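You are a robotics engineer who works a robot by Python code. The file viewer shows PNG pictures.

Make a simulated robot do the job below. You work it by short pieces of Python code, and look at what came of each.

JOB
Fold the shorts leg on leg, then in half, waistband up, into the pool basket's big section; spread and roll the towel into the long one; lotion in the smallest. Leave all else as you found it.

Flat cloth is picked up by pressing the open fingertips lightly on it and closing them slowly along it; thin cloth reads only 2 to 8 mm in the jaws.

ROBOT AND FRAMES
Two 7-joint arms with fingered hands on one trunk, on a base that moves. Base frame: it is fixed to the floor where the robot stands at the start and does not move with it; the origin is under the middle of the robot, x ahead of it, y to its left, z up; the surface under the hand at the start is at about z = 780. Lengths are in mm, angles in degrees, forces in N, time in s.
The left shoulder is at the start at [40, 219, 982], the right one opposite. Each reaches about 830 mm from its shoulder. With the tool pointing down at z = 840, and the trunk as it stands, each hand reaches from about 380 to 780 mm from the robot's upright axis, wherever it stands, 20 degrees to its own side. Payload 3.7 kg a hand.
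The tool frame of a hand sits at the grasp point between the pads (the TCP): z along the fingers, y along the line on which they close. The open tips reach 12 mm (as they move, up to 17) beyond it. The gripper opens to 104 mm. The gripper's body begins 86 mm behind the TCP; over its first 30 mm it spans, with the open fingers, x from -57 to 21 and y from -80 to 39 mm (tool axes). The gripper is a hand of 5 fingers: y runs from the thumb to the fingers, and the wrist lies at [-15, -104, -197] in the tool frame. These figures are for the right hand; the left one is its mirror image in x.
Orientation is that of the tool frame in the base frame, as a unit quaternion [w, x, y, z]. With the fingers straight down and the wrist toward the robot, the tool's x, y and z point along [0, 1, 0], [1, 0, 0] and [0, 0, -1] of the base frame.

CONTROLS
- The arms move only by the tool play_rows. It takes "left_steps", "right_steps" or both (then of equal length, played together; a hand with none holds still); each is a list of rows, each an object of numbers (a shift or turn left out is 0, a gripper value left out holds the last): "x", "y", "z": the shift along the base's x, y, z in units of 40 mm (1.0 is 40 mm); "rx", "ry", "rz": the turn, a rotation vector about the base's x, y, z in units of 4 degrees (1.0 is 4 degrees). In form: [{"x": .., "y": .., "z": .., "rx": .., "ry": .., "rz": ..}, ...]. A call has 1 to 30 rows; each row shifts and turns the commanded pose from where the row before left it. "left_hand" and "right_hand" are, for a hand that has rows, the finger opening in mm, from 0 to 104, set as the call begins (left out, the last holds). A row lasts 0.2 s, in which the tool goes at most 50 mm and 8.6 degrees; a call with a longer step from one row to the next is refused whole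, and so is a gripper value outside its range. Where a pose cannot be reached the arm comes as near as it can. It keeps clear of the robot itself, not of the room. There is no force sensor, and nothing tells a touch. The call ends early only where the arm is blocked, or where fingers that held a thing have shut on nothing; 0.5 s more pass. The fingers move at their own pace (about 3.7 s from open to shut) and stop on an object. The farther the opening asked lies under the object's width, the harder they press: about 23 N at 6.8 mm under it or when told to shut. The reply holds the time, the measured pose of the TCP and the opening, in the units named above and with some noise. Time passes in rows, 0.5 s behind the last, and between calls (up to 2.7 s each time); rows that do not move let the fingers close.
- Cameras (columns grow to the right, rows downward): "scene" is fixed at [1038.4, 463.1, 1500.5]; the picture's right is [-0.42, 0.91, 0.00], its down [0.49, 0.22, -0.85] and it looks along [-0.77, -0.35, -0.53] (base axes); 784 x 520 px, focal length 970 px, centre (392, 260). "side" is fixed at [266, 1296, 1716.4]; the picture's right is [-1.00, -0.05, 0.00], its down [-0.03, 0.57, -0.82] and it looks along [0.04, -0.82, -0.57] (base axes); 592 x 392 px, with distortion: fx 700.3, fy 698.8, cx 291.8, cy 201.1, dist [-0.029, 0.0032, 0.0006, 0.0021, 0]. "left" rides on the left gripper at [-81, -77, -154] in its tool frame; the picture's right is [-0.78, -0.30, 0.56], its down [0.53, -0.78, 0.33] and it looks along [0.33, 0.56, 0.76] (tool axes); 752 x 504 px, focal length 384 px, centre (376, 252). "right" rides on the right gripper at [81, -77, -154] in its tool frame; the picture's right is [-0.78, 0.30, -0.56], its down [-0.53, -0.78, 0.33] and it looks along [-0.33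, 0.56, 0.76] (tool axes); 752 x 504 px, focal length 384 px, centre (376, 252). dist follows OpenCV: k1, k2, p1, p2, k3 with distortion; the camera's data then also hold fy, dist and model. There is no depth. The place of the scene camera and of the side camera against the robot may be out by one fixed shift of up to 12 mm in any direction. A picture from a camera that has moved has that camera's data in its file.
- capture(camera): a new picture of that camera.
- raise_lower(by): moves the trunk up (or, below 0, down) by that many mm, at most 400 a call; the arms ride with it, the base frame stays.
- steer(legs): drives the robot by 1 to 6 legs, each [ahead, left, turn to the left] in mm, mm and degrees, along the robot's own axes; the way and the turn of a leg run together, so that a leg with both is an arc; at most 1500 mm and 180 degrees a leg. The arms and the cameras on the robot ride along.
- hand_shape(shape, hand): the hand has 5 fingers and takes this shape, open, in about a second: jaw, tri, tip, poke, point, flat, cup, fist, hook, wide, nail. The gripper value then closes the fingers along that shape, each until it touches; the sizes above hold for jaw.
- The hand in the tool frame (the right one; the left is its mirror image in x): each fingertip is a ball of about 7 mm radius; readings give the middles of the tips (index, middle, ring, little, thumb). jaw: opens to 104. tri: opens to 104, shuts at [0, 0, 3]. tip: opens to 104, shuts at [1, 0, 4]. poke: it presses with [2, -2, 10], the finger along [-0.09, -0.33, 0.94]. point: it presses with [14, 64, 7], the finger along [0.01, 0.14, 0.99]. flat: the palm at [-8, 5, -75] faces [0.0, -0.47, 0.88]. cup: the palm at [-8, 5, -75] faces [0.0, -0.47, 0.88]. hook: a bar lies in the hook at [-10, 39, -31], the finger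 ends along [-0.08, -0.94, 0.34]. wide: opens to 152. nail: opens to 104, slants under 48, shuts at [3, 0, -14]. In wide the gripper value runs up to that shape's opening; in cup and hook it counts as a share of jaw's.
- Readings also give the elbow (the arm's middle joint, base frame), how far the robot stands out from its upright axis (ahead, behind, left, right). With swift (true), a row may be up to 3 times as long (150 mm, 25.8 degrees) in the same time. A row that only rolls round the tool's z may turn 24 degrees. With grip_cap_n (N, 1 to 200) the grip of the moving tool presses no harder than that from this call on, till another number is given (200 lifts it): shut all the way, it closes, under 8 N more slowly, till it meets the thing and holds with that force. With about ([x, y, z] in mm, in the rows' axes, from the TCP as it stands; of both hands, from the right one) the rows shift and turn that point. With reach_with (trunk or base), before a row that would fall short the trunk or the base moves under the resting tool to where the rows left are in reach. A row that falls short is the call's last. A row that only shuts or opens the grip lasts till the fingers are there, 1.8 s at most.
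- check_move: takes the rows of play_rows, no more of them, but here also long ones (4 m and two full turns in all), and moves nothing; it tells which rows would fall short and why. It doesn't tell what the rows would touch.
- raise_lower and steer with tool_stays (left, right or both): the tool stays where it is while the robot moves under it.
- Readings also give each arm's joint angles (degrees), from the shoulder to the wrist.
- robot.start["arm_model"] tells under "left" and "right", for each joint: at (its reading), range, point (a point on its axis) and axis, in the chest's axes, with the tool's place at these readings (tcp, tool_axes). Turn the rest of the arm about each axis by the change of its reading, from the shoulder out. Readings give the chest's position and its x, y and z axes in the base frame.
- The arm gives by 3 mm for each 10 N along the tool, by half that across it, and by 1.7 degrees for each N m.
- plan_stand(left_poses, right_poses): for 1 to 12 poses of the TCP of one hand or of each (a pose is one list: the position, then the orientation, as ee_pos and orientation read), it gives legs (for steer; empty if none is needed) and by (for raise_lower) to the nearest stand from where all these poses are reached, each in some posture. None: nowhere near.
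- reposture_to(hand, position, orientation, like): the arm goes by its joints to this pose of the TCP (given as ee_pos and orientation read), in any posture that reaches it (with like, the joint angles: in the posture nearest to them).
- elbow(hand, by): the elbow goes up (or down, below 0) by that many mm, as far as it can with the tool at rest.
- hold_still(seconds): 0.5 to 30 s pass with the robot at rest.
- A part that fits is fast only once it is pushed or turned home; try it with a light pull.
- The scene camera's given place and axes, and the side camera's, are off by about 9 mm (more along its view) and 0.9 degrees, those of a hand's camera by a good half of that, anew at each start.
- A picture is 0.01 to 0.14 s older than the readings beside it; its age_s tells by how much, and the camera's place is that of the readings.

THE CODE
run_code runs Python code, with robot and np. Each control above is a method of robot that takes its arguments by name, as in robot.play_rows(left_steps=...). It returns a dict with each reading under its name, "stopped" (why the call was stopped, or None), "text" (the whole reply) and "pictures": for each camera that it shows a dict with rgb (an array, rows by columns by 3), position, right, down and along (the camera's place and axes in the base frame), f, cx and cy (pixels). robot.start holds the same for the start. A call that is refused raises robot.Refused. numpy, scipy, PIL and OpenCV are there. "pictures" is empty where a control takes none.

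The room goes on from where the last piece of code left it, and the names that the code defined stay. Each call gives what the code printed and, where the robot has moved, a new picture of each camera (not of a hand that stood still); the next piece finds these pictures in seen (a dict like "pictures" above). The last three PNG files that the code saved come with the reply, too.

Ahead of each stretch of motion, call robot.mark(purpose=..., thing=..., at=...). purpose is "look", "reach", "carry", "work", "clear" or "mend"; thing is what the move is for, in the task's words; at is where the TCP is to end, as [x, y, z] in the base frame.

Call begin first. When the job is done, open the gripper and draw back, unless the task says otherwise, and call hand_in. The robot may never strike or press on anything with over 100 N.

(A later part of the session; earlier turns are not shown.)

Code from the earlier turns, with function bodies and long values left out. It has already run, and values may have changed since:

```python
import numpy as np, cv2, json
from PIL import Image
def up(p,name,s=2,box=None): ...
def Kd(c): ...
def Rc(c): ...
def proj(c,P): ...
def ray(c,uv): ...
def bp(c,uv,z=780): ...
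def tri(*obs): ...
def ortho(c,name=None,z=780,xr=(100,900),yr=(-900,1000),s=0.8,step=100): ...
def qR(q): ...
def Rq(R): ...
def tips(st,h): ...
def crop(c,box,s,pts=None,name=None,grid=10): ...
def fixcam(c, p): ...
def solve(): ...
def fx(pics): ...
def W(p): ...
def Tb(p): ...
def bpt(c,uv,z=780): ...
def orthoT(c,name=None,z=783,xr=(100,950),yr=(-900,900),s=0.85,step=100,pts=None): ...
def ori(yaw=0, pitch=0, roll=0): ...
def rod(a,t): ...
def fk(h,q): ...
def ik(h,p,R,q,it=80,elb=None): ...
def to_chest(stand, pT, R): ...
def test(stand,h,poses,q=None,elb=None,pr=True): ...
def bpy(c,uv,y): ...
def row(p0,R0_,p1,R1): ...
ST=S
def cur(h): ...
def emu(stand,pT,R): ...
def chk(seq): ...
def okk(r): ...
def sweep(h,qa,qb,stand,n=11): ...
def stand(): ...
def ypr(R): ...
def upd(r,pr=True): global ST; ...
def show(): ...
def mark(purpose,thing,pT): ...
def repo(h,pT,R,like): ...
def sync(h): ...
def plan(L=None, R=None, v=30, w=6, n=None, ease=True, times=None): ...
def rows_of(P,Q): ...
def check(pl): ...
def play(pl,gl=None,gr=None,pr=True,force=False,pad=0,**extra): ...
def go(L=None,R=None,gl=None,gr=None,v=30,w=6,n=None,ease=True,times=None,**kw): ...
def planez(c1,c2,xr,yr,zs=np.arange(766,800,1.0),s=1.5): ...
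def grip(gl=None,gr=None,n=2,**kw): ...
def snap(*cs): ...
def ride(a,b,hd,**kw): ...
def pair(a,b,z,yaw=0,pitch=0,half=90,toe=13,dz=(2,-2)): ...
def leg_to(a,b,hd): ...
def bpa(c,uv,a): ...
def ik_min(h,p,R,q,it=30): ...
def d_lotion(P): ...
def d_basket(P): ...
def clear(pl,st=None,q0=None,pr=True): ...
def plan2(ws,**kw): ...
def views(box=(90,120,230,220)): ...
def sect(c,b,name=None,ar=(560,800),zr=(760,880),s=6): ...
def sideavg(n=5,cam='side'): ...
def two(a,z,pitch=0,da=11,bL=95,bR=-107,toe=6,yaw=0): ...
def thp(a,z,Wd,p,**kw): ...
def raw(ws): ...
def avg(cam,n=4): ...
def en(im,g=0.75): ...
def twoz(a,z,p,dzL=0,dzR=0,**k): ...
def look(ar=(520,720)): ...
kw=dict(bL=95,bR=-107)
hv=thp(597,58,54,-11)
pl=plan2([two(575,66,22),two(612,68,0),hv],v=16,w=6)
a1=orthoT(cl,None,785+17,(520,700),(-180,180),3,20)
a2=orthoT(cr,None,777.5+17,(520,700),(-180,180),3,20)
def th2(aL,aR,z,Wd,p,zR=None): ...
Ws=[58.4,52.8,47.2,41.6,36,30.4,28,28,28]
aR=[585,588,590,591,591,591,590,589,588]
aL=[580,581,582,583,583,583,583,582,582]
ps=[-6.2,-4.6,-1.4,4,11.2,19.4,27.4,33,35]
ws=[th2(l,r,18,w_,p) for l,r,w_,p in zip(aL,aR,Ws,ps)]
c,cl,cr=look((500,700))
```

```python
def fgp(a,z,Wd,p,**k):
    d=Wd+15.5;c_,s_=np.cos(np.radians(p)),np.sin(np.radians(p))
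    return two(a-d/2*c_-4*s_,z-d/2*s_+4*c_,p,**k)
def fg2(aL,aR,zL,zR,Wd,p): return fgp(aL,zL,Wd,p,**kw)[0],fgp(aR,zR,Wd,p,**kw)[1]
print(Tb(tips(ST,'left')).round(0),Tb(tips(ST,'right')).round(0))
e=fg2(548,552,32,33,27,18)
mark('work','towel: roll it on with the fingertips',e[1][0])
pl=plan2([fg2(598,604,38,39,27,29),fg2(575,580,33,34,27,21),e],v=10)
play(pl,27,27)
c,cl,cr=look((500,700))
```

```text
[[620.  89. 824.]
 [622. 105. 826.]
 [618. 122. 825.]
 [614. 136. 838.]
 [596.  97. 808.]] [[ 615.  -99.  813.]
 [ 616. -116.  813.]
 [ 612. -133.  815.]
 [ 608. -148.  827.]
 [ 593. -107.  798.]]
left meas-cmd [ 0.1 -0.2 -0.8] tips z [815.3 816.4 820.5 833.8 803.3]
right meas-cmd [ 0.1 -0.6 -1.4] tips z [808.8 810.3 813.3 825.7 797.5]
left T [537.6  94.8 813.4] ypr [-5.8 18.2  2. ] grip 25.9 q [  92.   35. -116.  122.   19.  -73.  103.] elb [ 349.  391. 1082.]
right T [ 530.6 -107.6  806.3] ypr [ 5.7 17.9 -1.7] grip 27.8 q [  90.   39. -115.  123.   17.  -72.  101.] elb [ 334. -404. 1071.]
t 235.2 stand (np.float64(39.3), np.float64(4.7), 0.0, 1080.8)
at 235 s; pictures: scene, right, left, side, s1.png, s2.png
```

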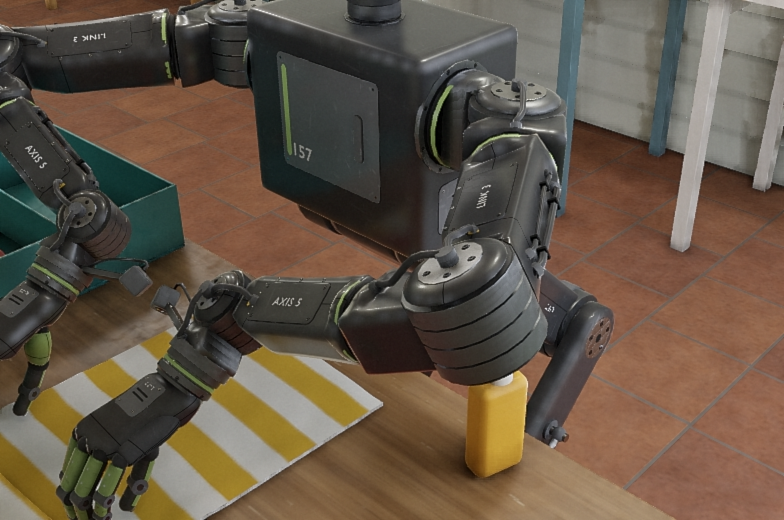

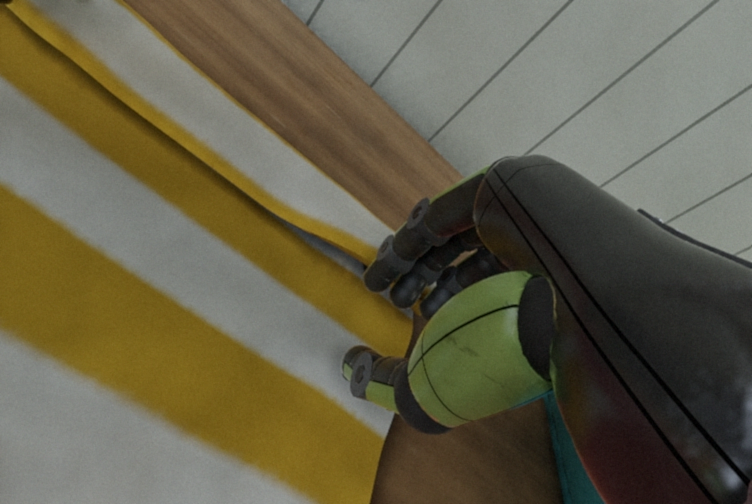

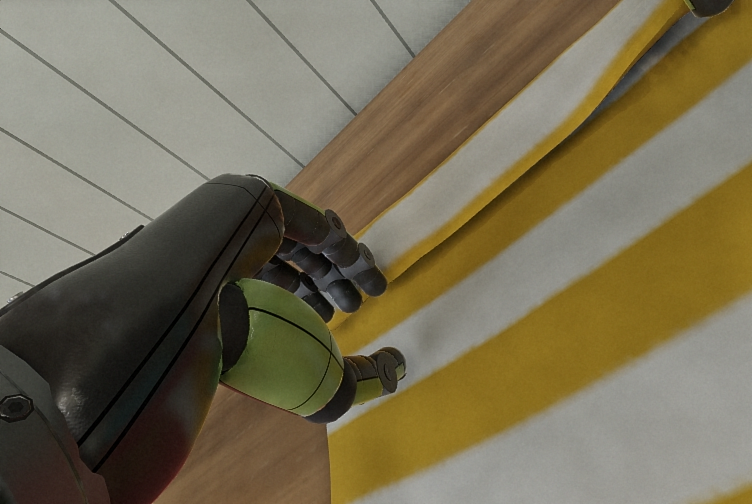

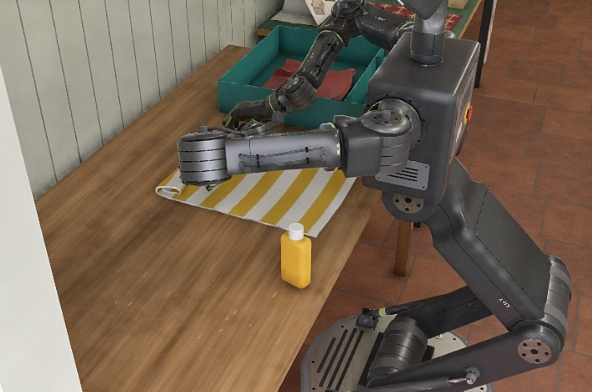

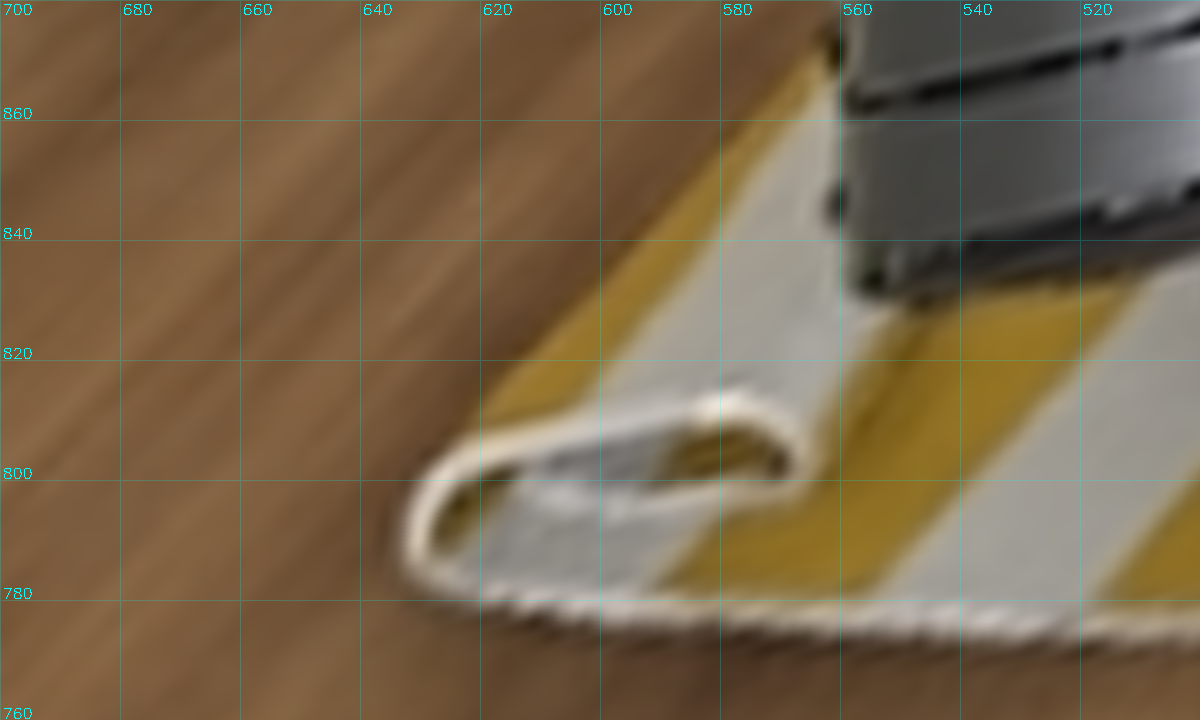

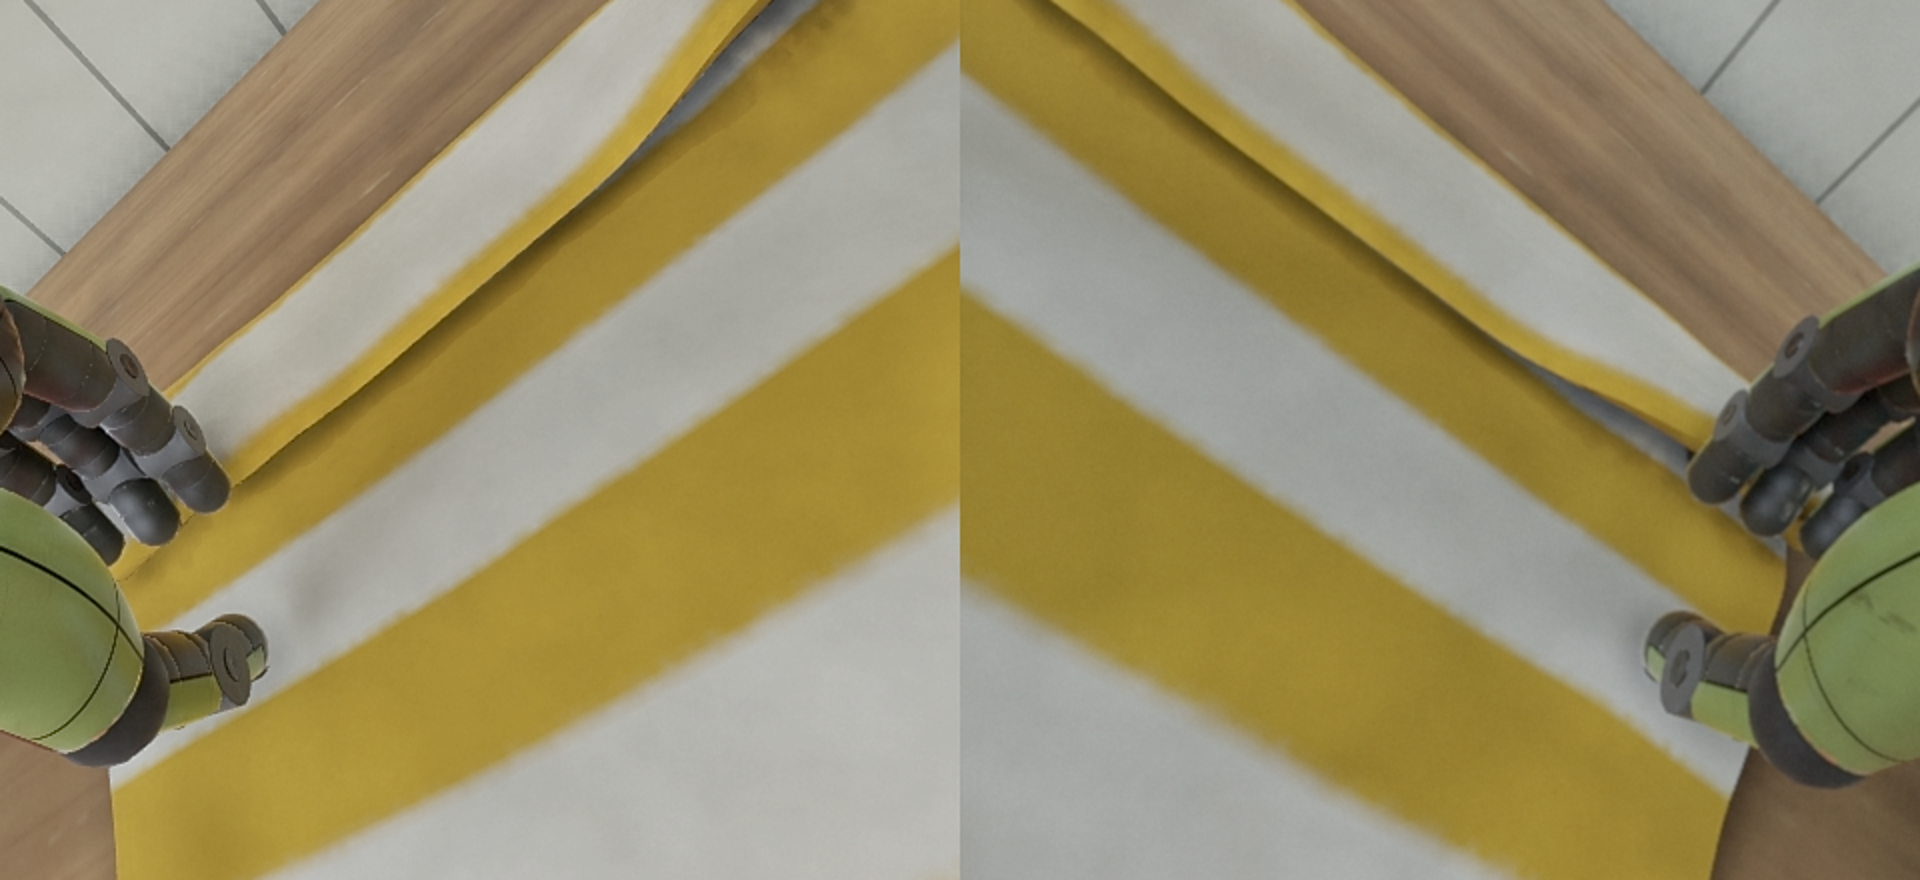

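```python
hv=th2(598,598,62,34,-22)
mark('reach','towel: pinch the back of the roll',th2(598,598,25,34,-22)[1][0])
pl=plan2([two(538,56,10,**kw),two(580,64,-10,**kw),hv],v=16,w=6)
clear(pl)
play(pl,34,34)
def top(ar,z=17):
    c=sideavg(); sect(c,143,'s1.png',ar=(ar[0],ar[0]+200))
    cl,cr=avg('left'),avg('right')
    a1=orthoT(cl,None,785+z,ar,(-180,180),3,20)
    a2=orthoT(cr,None,777.5+z,ar,(-180,180),3,20)
    Image.fromarray(np.vstack([a1,a2])).save('s3.png')
    print(Tb(cl['position']).round(0),Tb(cr['position']).round(0))
    return c,cl,cr
c,cl,cr=top((500,680))
```

```text
left {'lotion': 110, 'basket': 285, 'table': 123} end elbow [ 386.  302. 1109.] q [  96.   18. -106.   62.   94.  -67.   39.]
right {'lotion': 331, 'basket': 86, 'table': 117} end elbow [ 379. -318. 1106.] q [  96.   22. -106.   68.   92.  -66.   41.]
left meas-cmd [ 0.1 -0.5 -0.3] tips z [828.1 827.3 831.6 840.4 847.8]
right meas-cmd [-0.   0.7 -1.6] tips z [820.1 819.6 822.1 831.5 838.5]
left T [633.5  94.5 841.1] ypr [ -5.8 -22.   -2.5] grip 32.2 q [  95.   19. -104.   63.   93.  -68.   40.] elb [ 385.  306. 1106.]
right T [ 622.4 -106.3  832.3] ypr [  5.8 -21.9   2.5] grip 35.1 q [  95.   22. -105.   68.   92.  -66.   41.] elb [ 377. -320. 1105.]
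t 238.0 stand (np.float64(39.3), np.float64(4.7), 0.0, 1081.8)
[ 612.   23. 1019.] [603. -39. 999.]
at 238 s; pictures: scene, right, left, side, s1.png, s3.png
```

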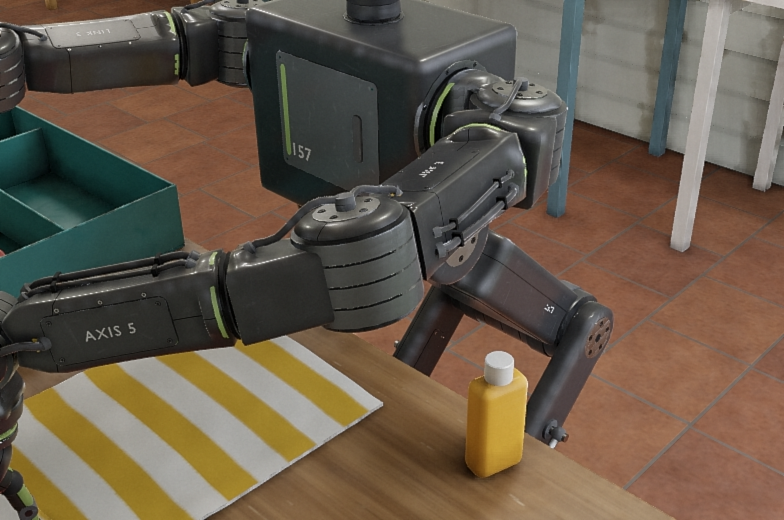

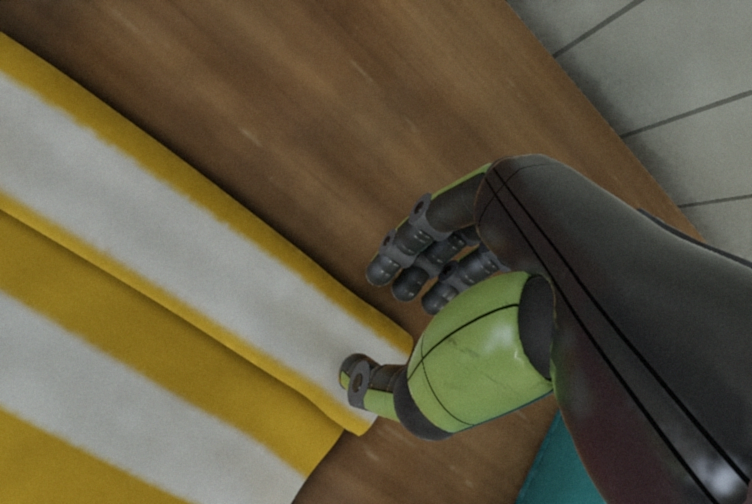

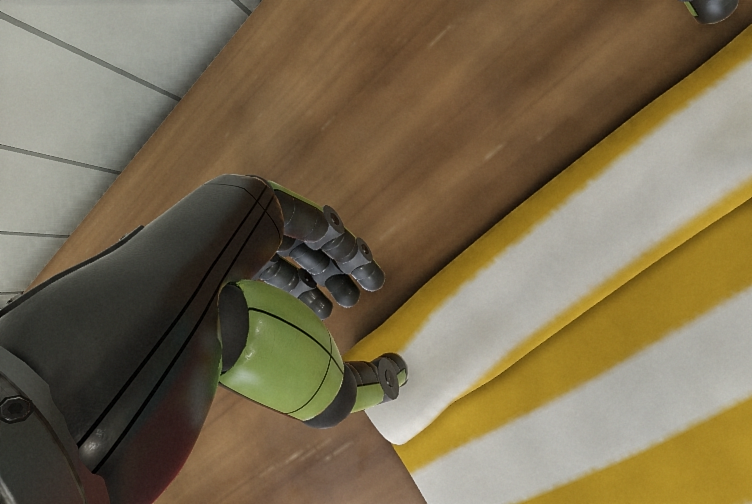

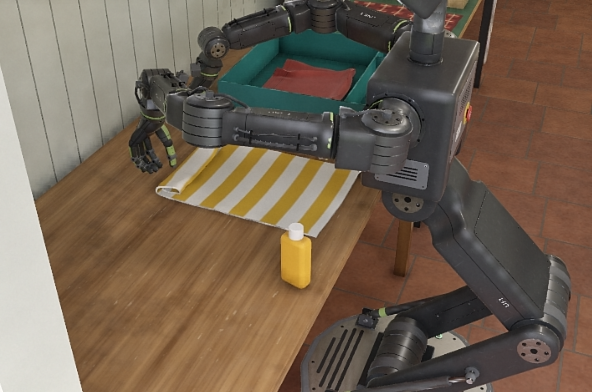

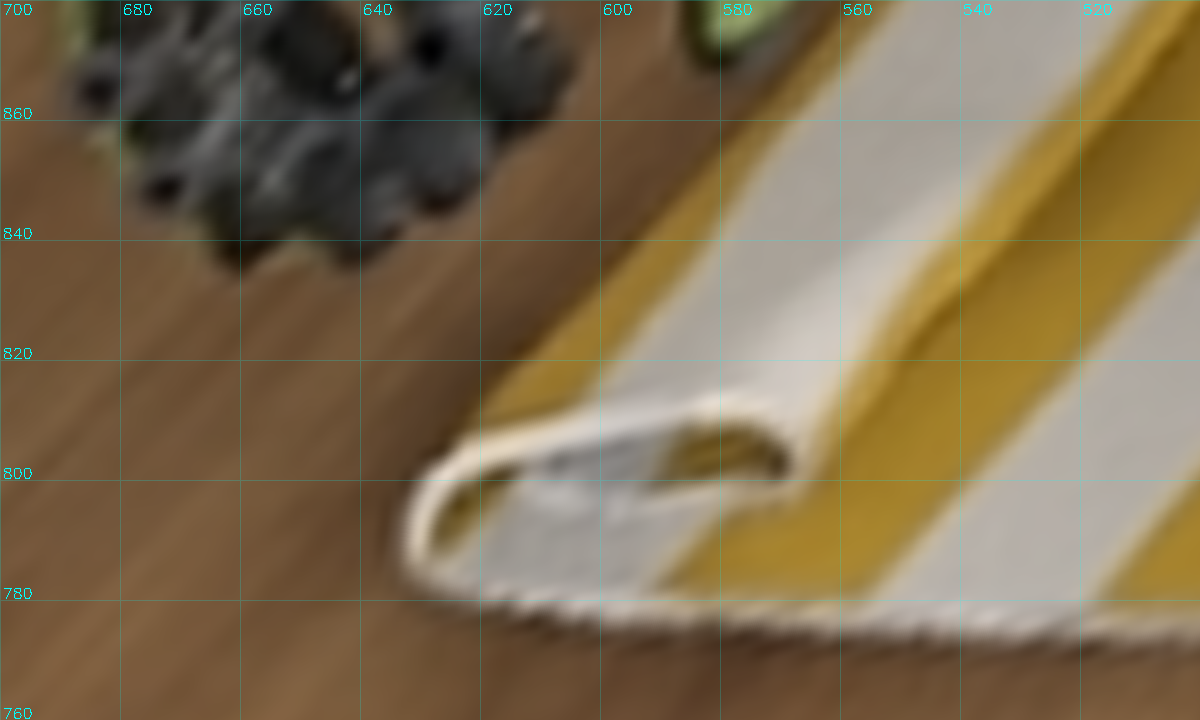

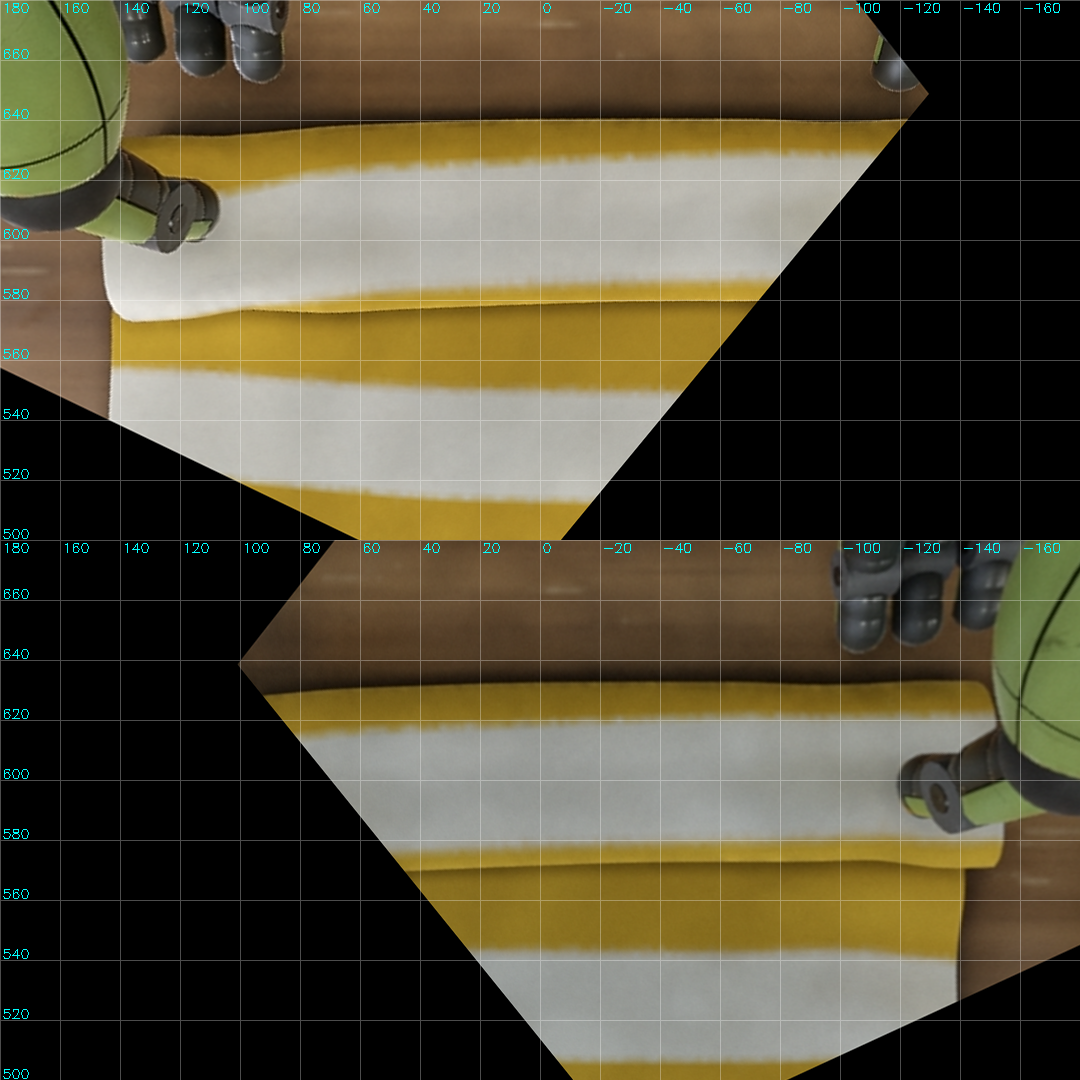

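```python
def tw2(aL,aR,z,p,zR=None): return two(aL,z,p,**kw)[0],two(aR,z if zR is None else zR,p,**kw)[1]
aL,aR=599,607
play(plan2([th2(aL,aR,46,28,-21),th2(aL,aR,24,28,-21)],v=10),28,28,pr=False)
ws=[th2(aL,aR,z,w_,p) for z,w_,p in zip([24,24,24,25,27,28],[22.4,16.8,11.2,5.6,0,0],[-24,-22,-15,-7,1,5])]
mark('work','towel: third turn of the roll',tw2(565,572,53,34)[1][0])
play(raw(ws),0,0,pr=False,pad=1)
print(ST['left_gripper'] if 'left_gripper' in ST else [k for k in ST if 'left' in k])
pl=plan2([tw2(598,606,42,15),tw2(583,591,50,26),tw2(565,572,53,34)],v=10)
play(pl)
c,cl,cr=look((480,680))
```

```text
['left_ee_pos', 'left_orientation', 'left_grip_width', 'left_shape', 'left_fingertips', 'left_joint angles', 'left_elbow', "left joints allow a turn about the tool's z of", 'trunk travel left (down, up)']
left meas-cmd [-0.3  0.2 -0.9] tips z [833.7 837.8 837.1 850.6 828.1]
right meas-cmd [ 0.1 -0.5 -1.2] tips z [827.2 828.7 831.9 845.1 823.3]
left T [575.7  95.2 837.1] ypr [-4.9 33.8  3.2] grip 0.0 q [  90.   34. -119.  119.    0.  -78.  109.] elb [ 352.  384. 1072.]
right T [ 572.1 -107.5  829.3] ypr [ 5.1 33.6 -2.9] grip 0.0 q [  86.   38. -116.  120.   -3.  -75.  106.] elb [ 336. -399. 1057.]
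t 243.7 stand (np.float64(39.3), np.float64(4.7), 0.0, 1082.1)
at 245 s; pictures: scene, right, left, side, s1.png, s2.png
```

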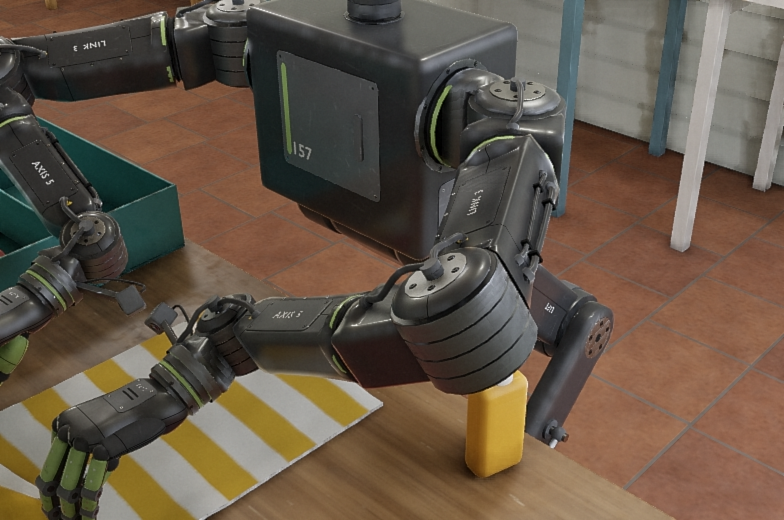

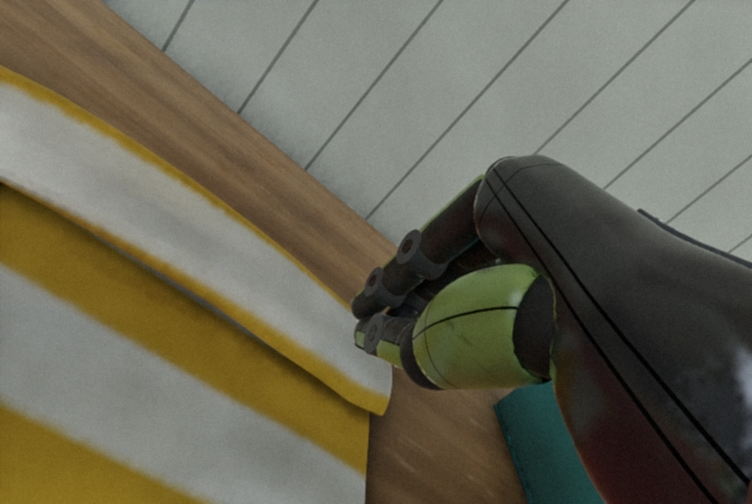

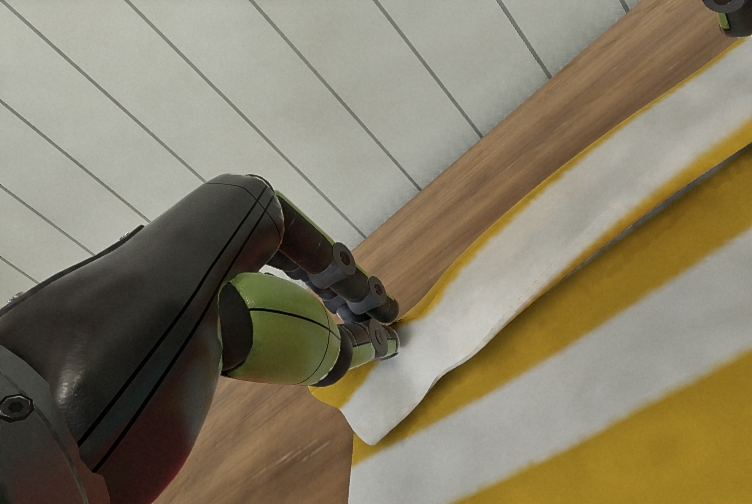

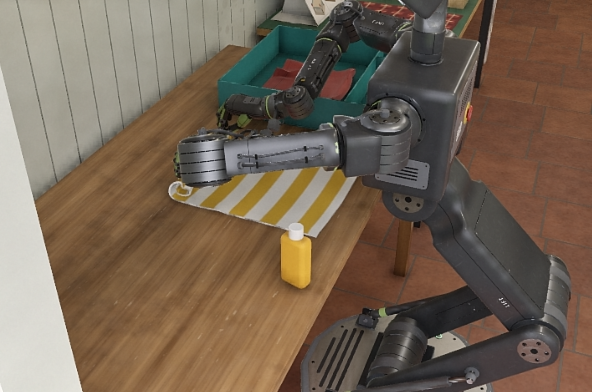

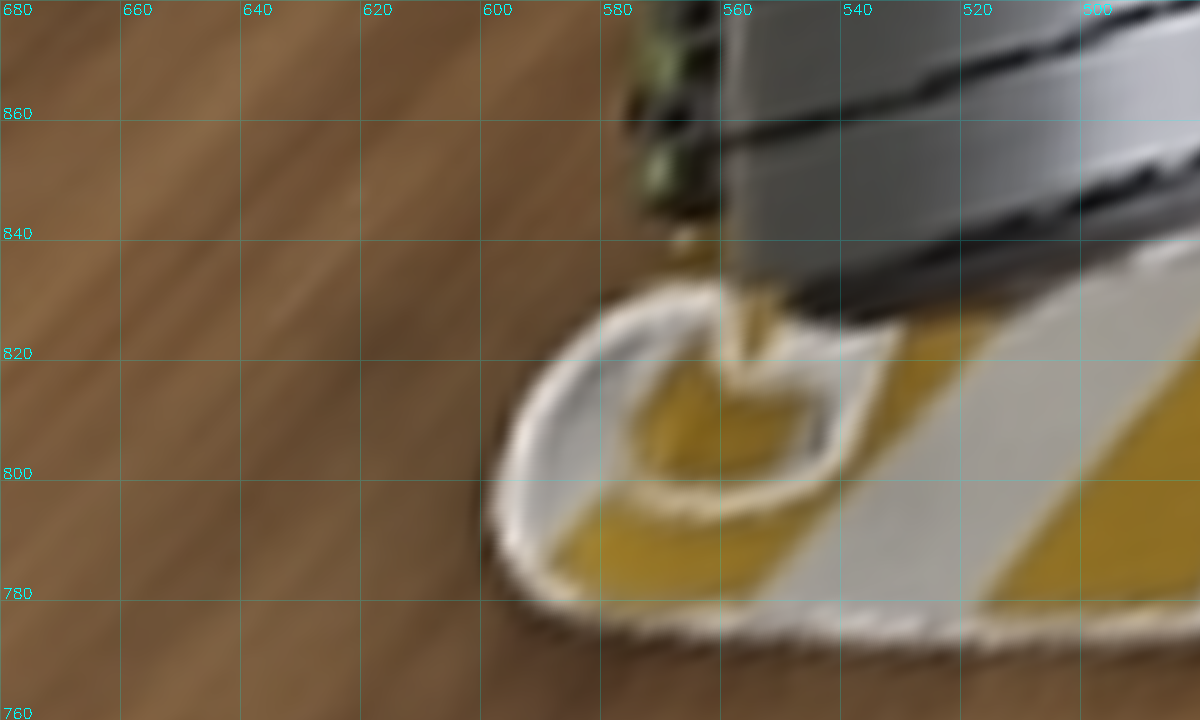

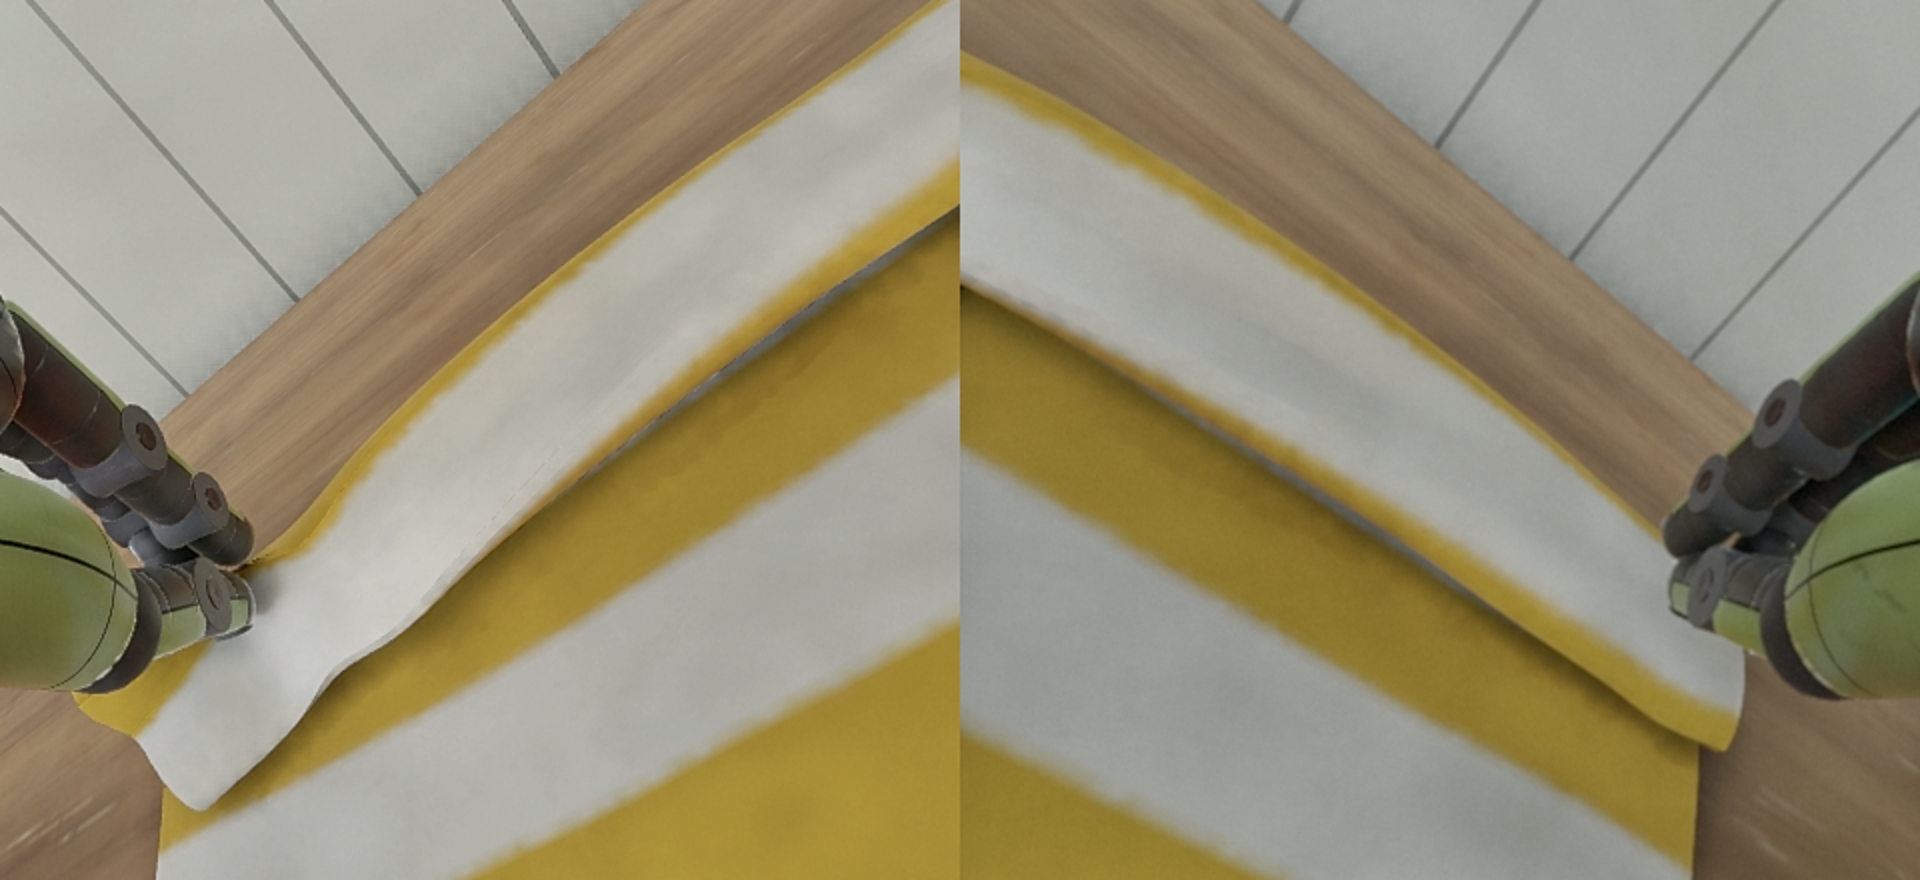

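```python
mark('mend','towel: lay the left end of the core back',tw2(610,610,30,5)[0][0])
pl=plan2([tw2(572,578,60,32,60),tw2(595,595,60,22,62),tw2(612,605,48,10,62),tw2(611,605,32,3,62)],v=10)
play(pl)
c,cl,cr=look((480,680))
```

```text
left meas-cmd [ 0.3 -0.4  0.8] tips z [814.  812.9 816.5 830.4 812.4]
right meas-cmd [ 0.3  0.4 -1.7] tips z [832.7 834.3 837.6 850.5 834.3]
left T [622.3  94.6 817.8] ypr [-6.4  2.9  0.3] grip 0.0 q [  99.   28. -116.   94.   54.  -52.   79.] elb [ 366.  354. 1119.]
right T [ 605.3 -106.6  837.8] ypr [ 6.1  3.  -0.2] grip 0.0 q [ 100.   33. -113.  100.   54.  -55.   78.] elb [ 349. -373. 1123.]
t 248.1 stand (np.float64(39.3), np.float64(4.7), 0.0, 1080.6)
at 250 s; pictures: scene, right, left, side, s1.png, s2.png
```

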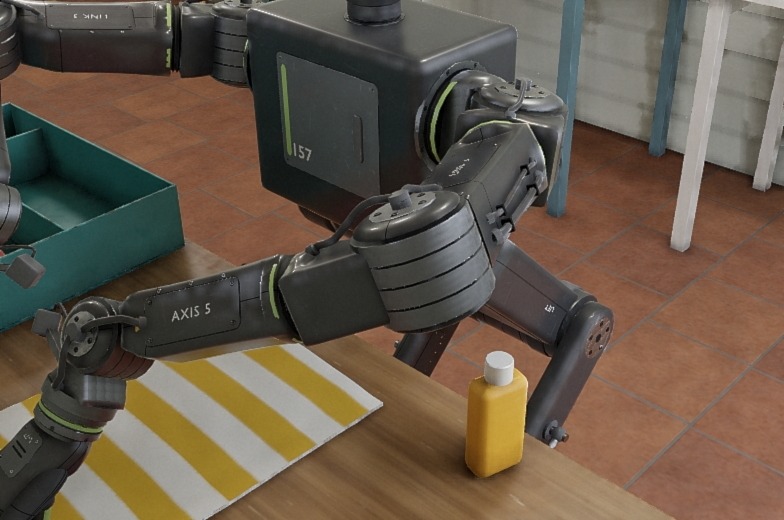

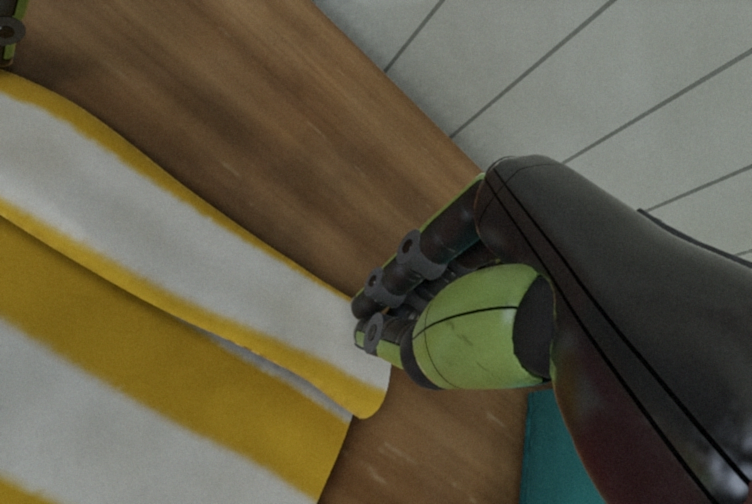

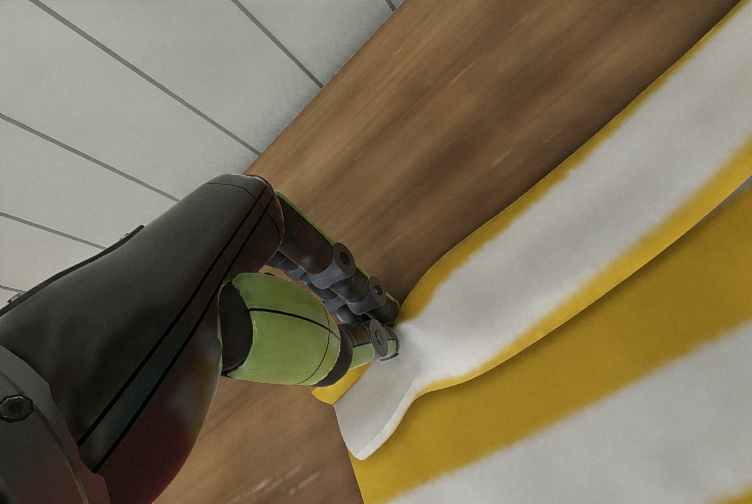

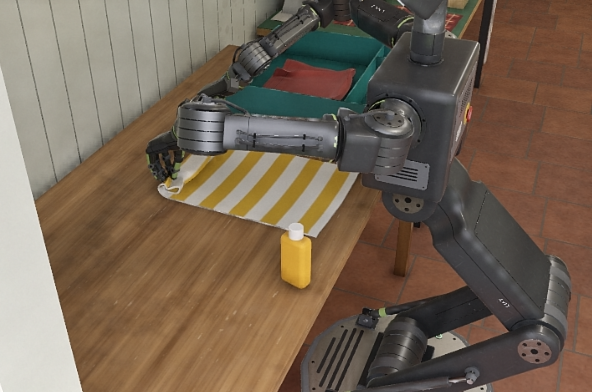

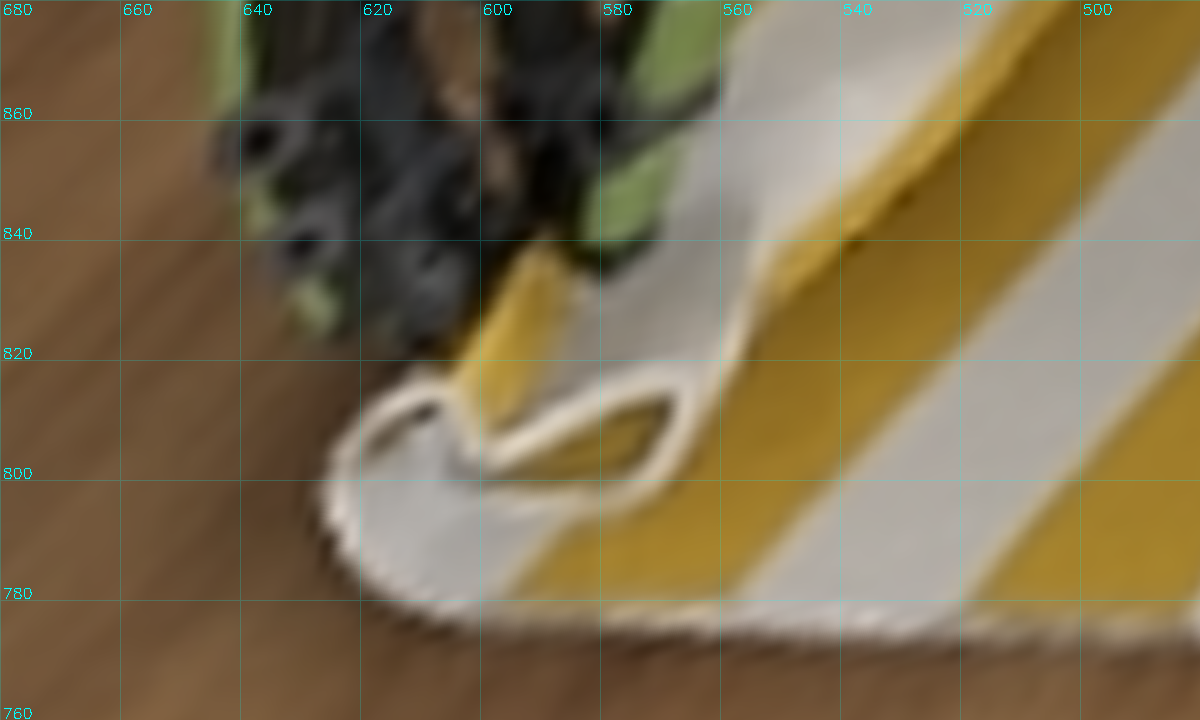

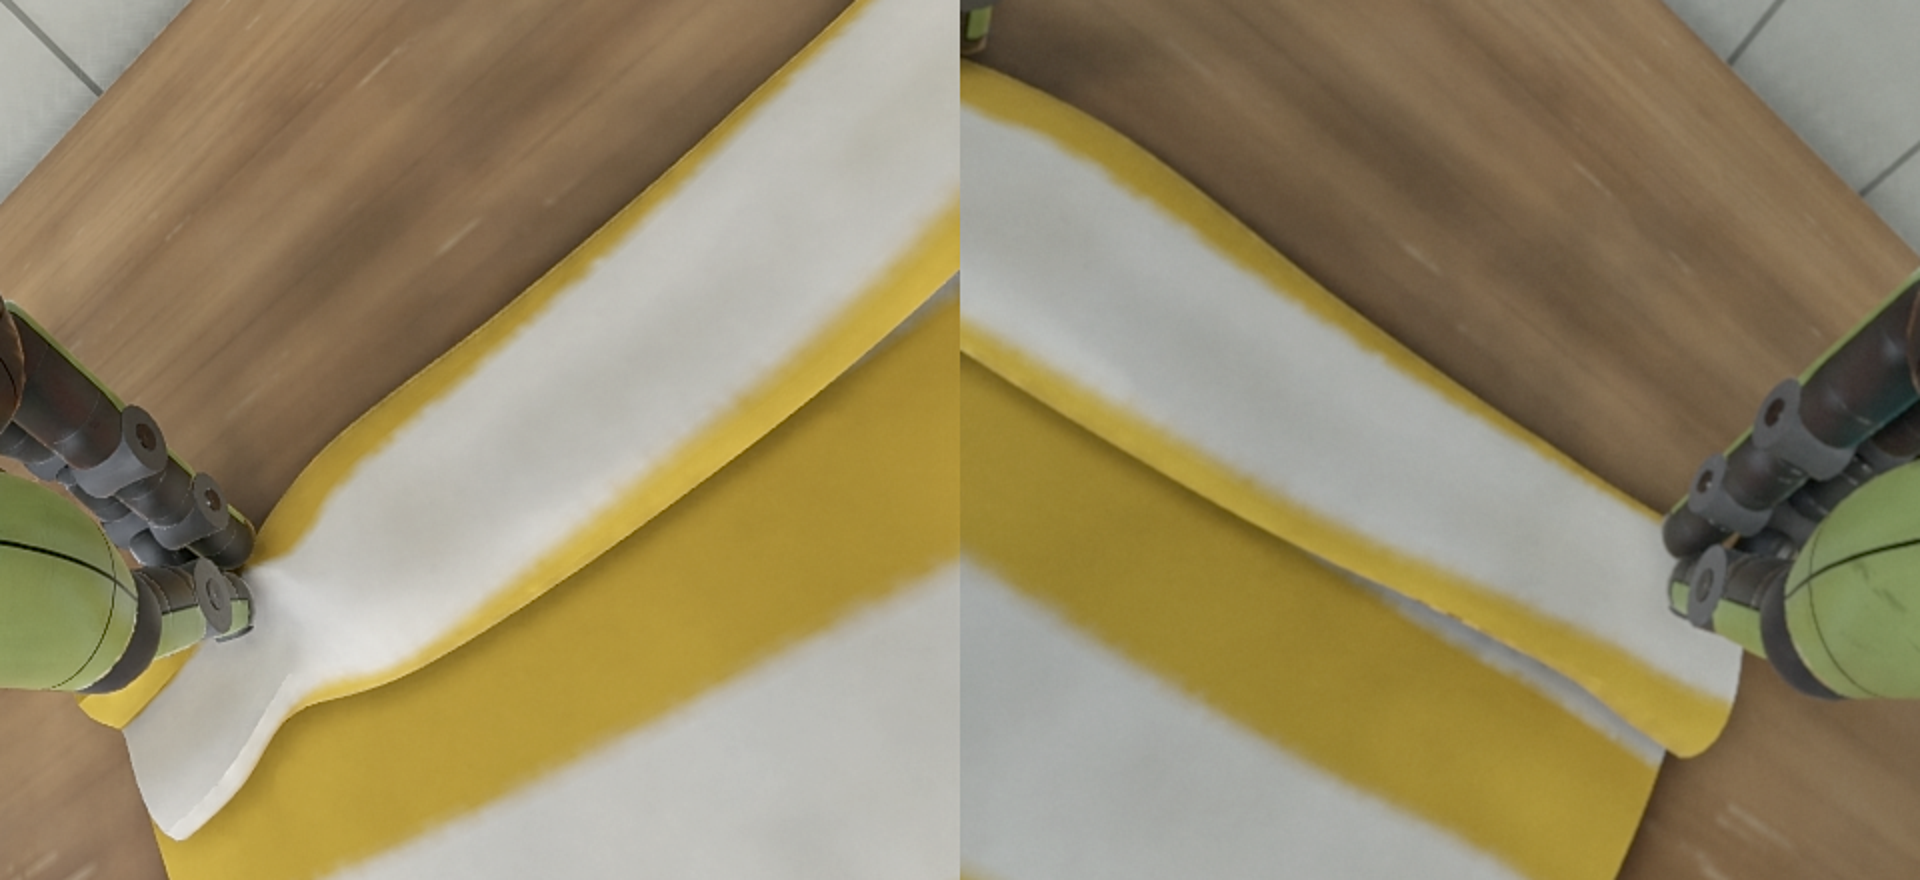

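```python
mark('clear','towel: let go',two(585,62,18,**kw)[1][0])
play(raw([tw2(611,605,32,3,62),tw2(611,605,33,3,62),tw2(611,604,35,4,62)]),20,20,pr=False)
play(plan2([tw2(606,598,55,10,62),two(585,62,18,**kw)],v=14),pr=False)
for h in ('left','right'):
    r=robot.hand_shape(shape='flat',hand=h); upd(r,False)
print(np.array(ST['left_fingertips']).round(0),np.array(ST['right_fingertips']).round(0))
print(Tb(tips(ST,'left')).round(0),Tb(tips(ST,'right')).round(0))
show()
c,cl,cr=top((500,680))
Image.fromarray(sect(c,110,None,ar=(420,760),zr=(760,1000),s=4)).save('s2.png')
```

```text
[[-13.  96. -25.]
 [ 11. 106. -20.]
 [ 33.  98. -24.]
 [ 55.  77. -37.]
 [-41.  57. -47.]] [[ 12.  91. -19.]
 [-10. 104. -17.]
 [-31.  91. -18.]
 [-55.  70. -31.]
 [ 46.  54. -47.]]
[[677.  73. 899.]
 [691.  96. 898.]
 [685. 118. 900.]
 [663. 142. 907.]
 [631.  49. 907.]] [[ 665.  -86.  883.]
 [ 680. -106.  886.]
 [ 669. -128.  883.]
 [ 647. -154.  890.]
 [ 617.  -55.  898.]]
left T [596.2  95.6 846.1] ypr [-5.8 17.9  1.8] grip 95.8 q [  99.   33. -116.  111.   28.  -63.   97.] elb [ 352.  380. 1116.]
right T [ 585.4 -107.2  837.9] ypr [ 5.8 17.7 -2. ] grip 95.8 q [  96.   37. -115.  114.   26.  -64.   96.] elb [ 340. -393. 1103.]
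t 255.2 stand (np.float64(39.3), np.float64(4.7), 0.0, 1082.3)
[467.  24. 968.] [463. -39. 953.]
at 255 s; pictures: scene, right, left, side, s1.png, s3.png, s2.png
```

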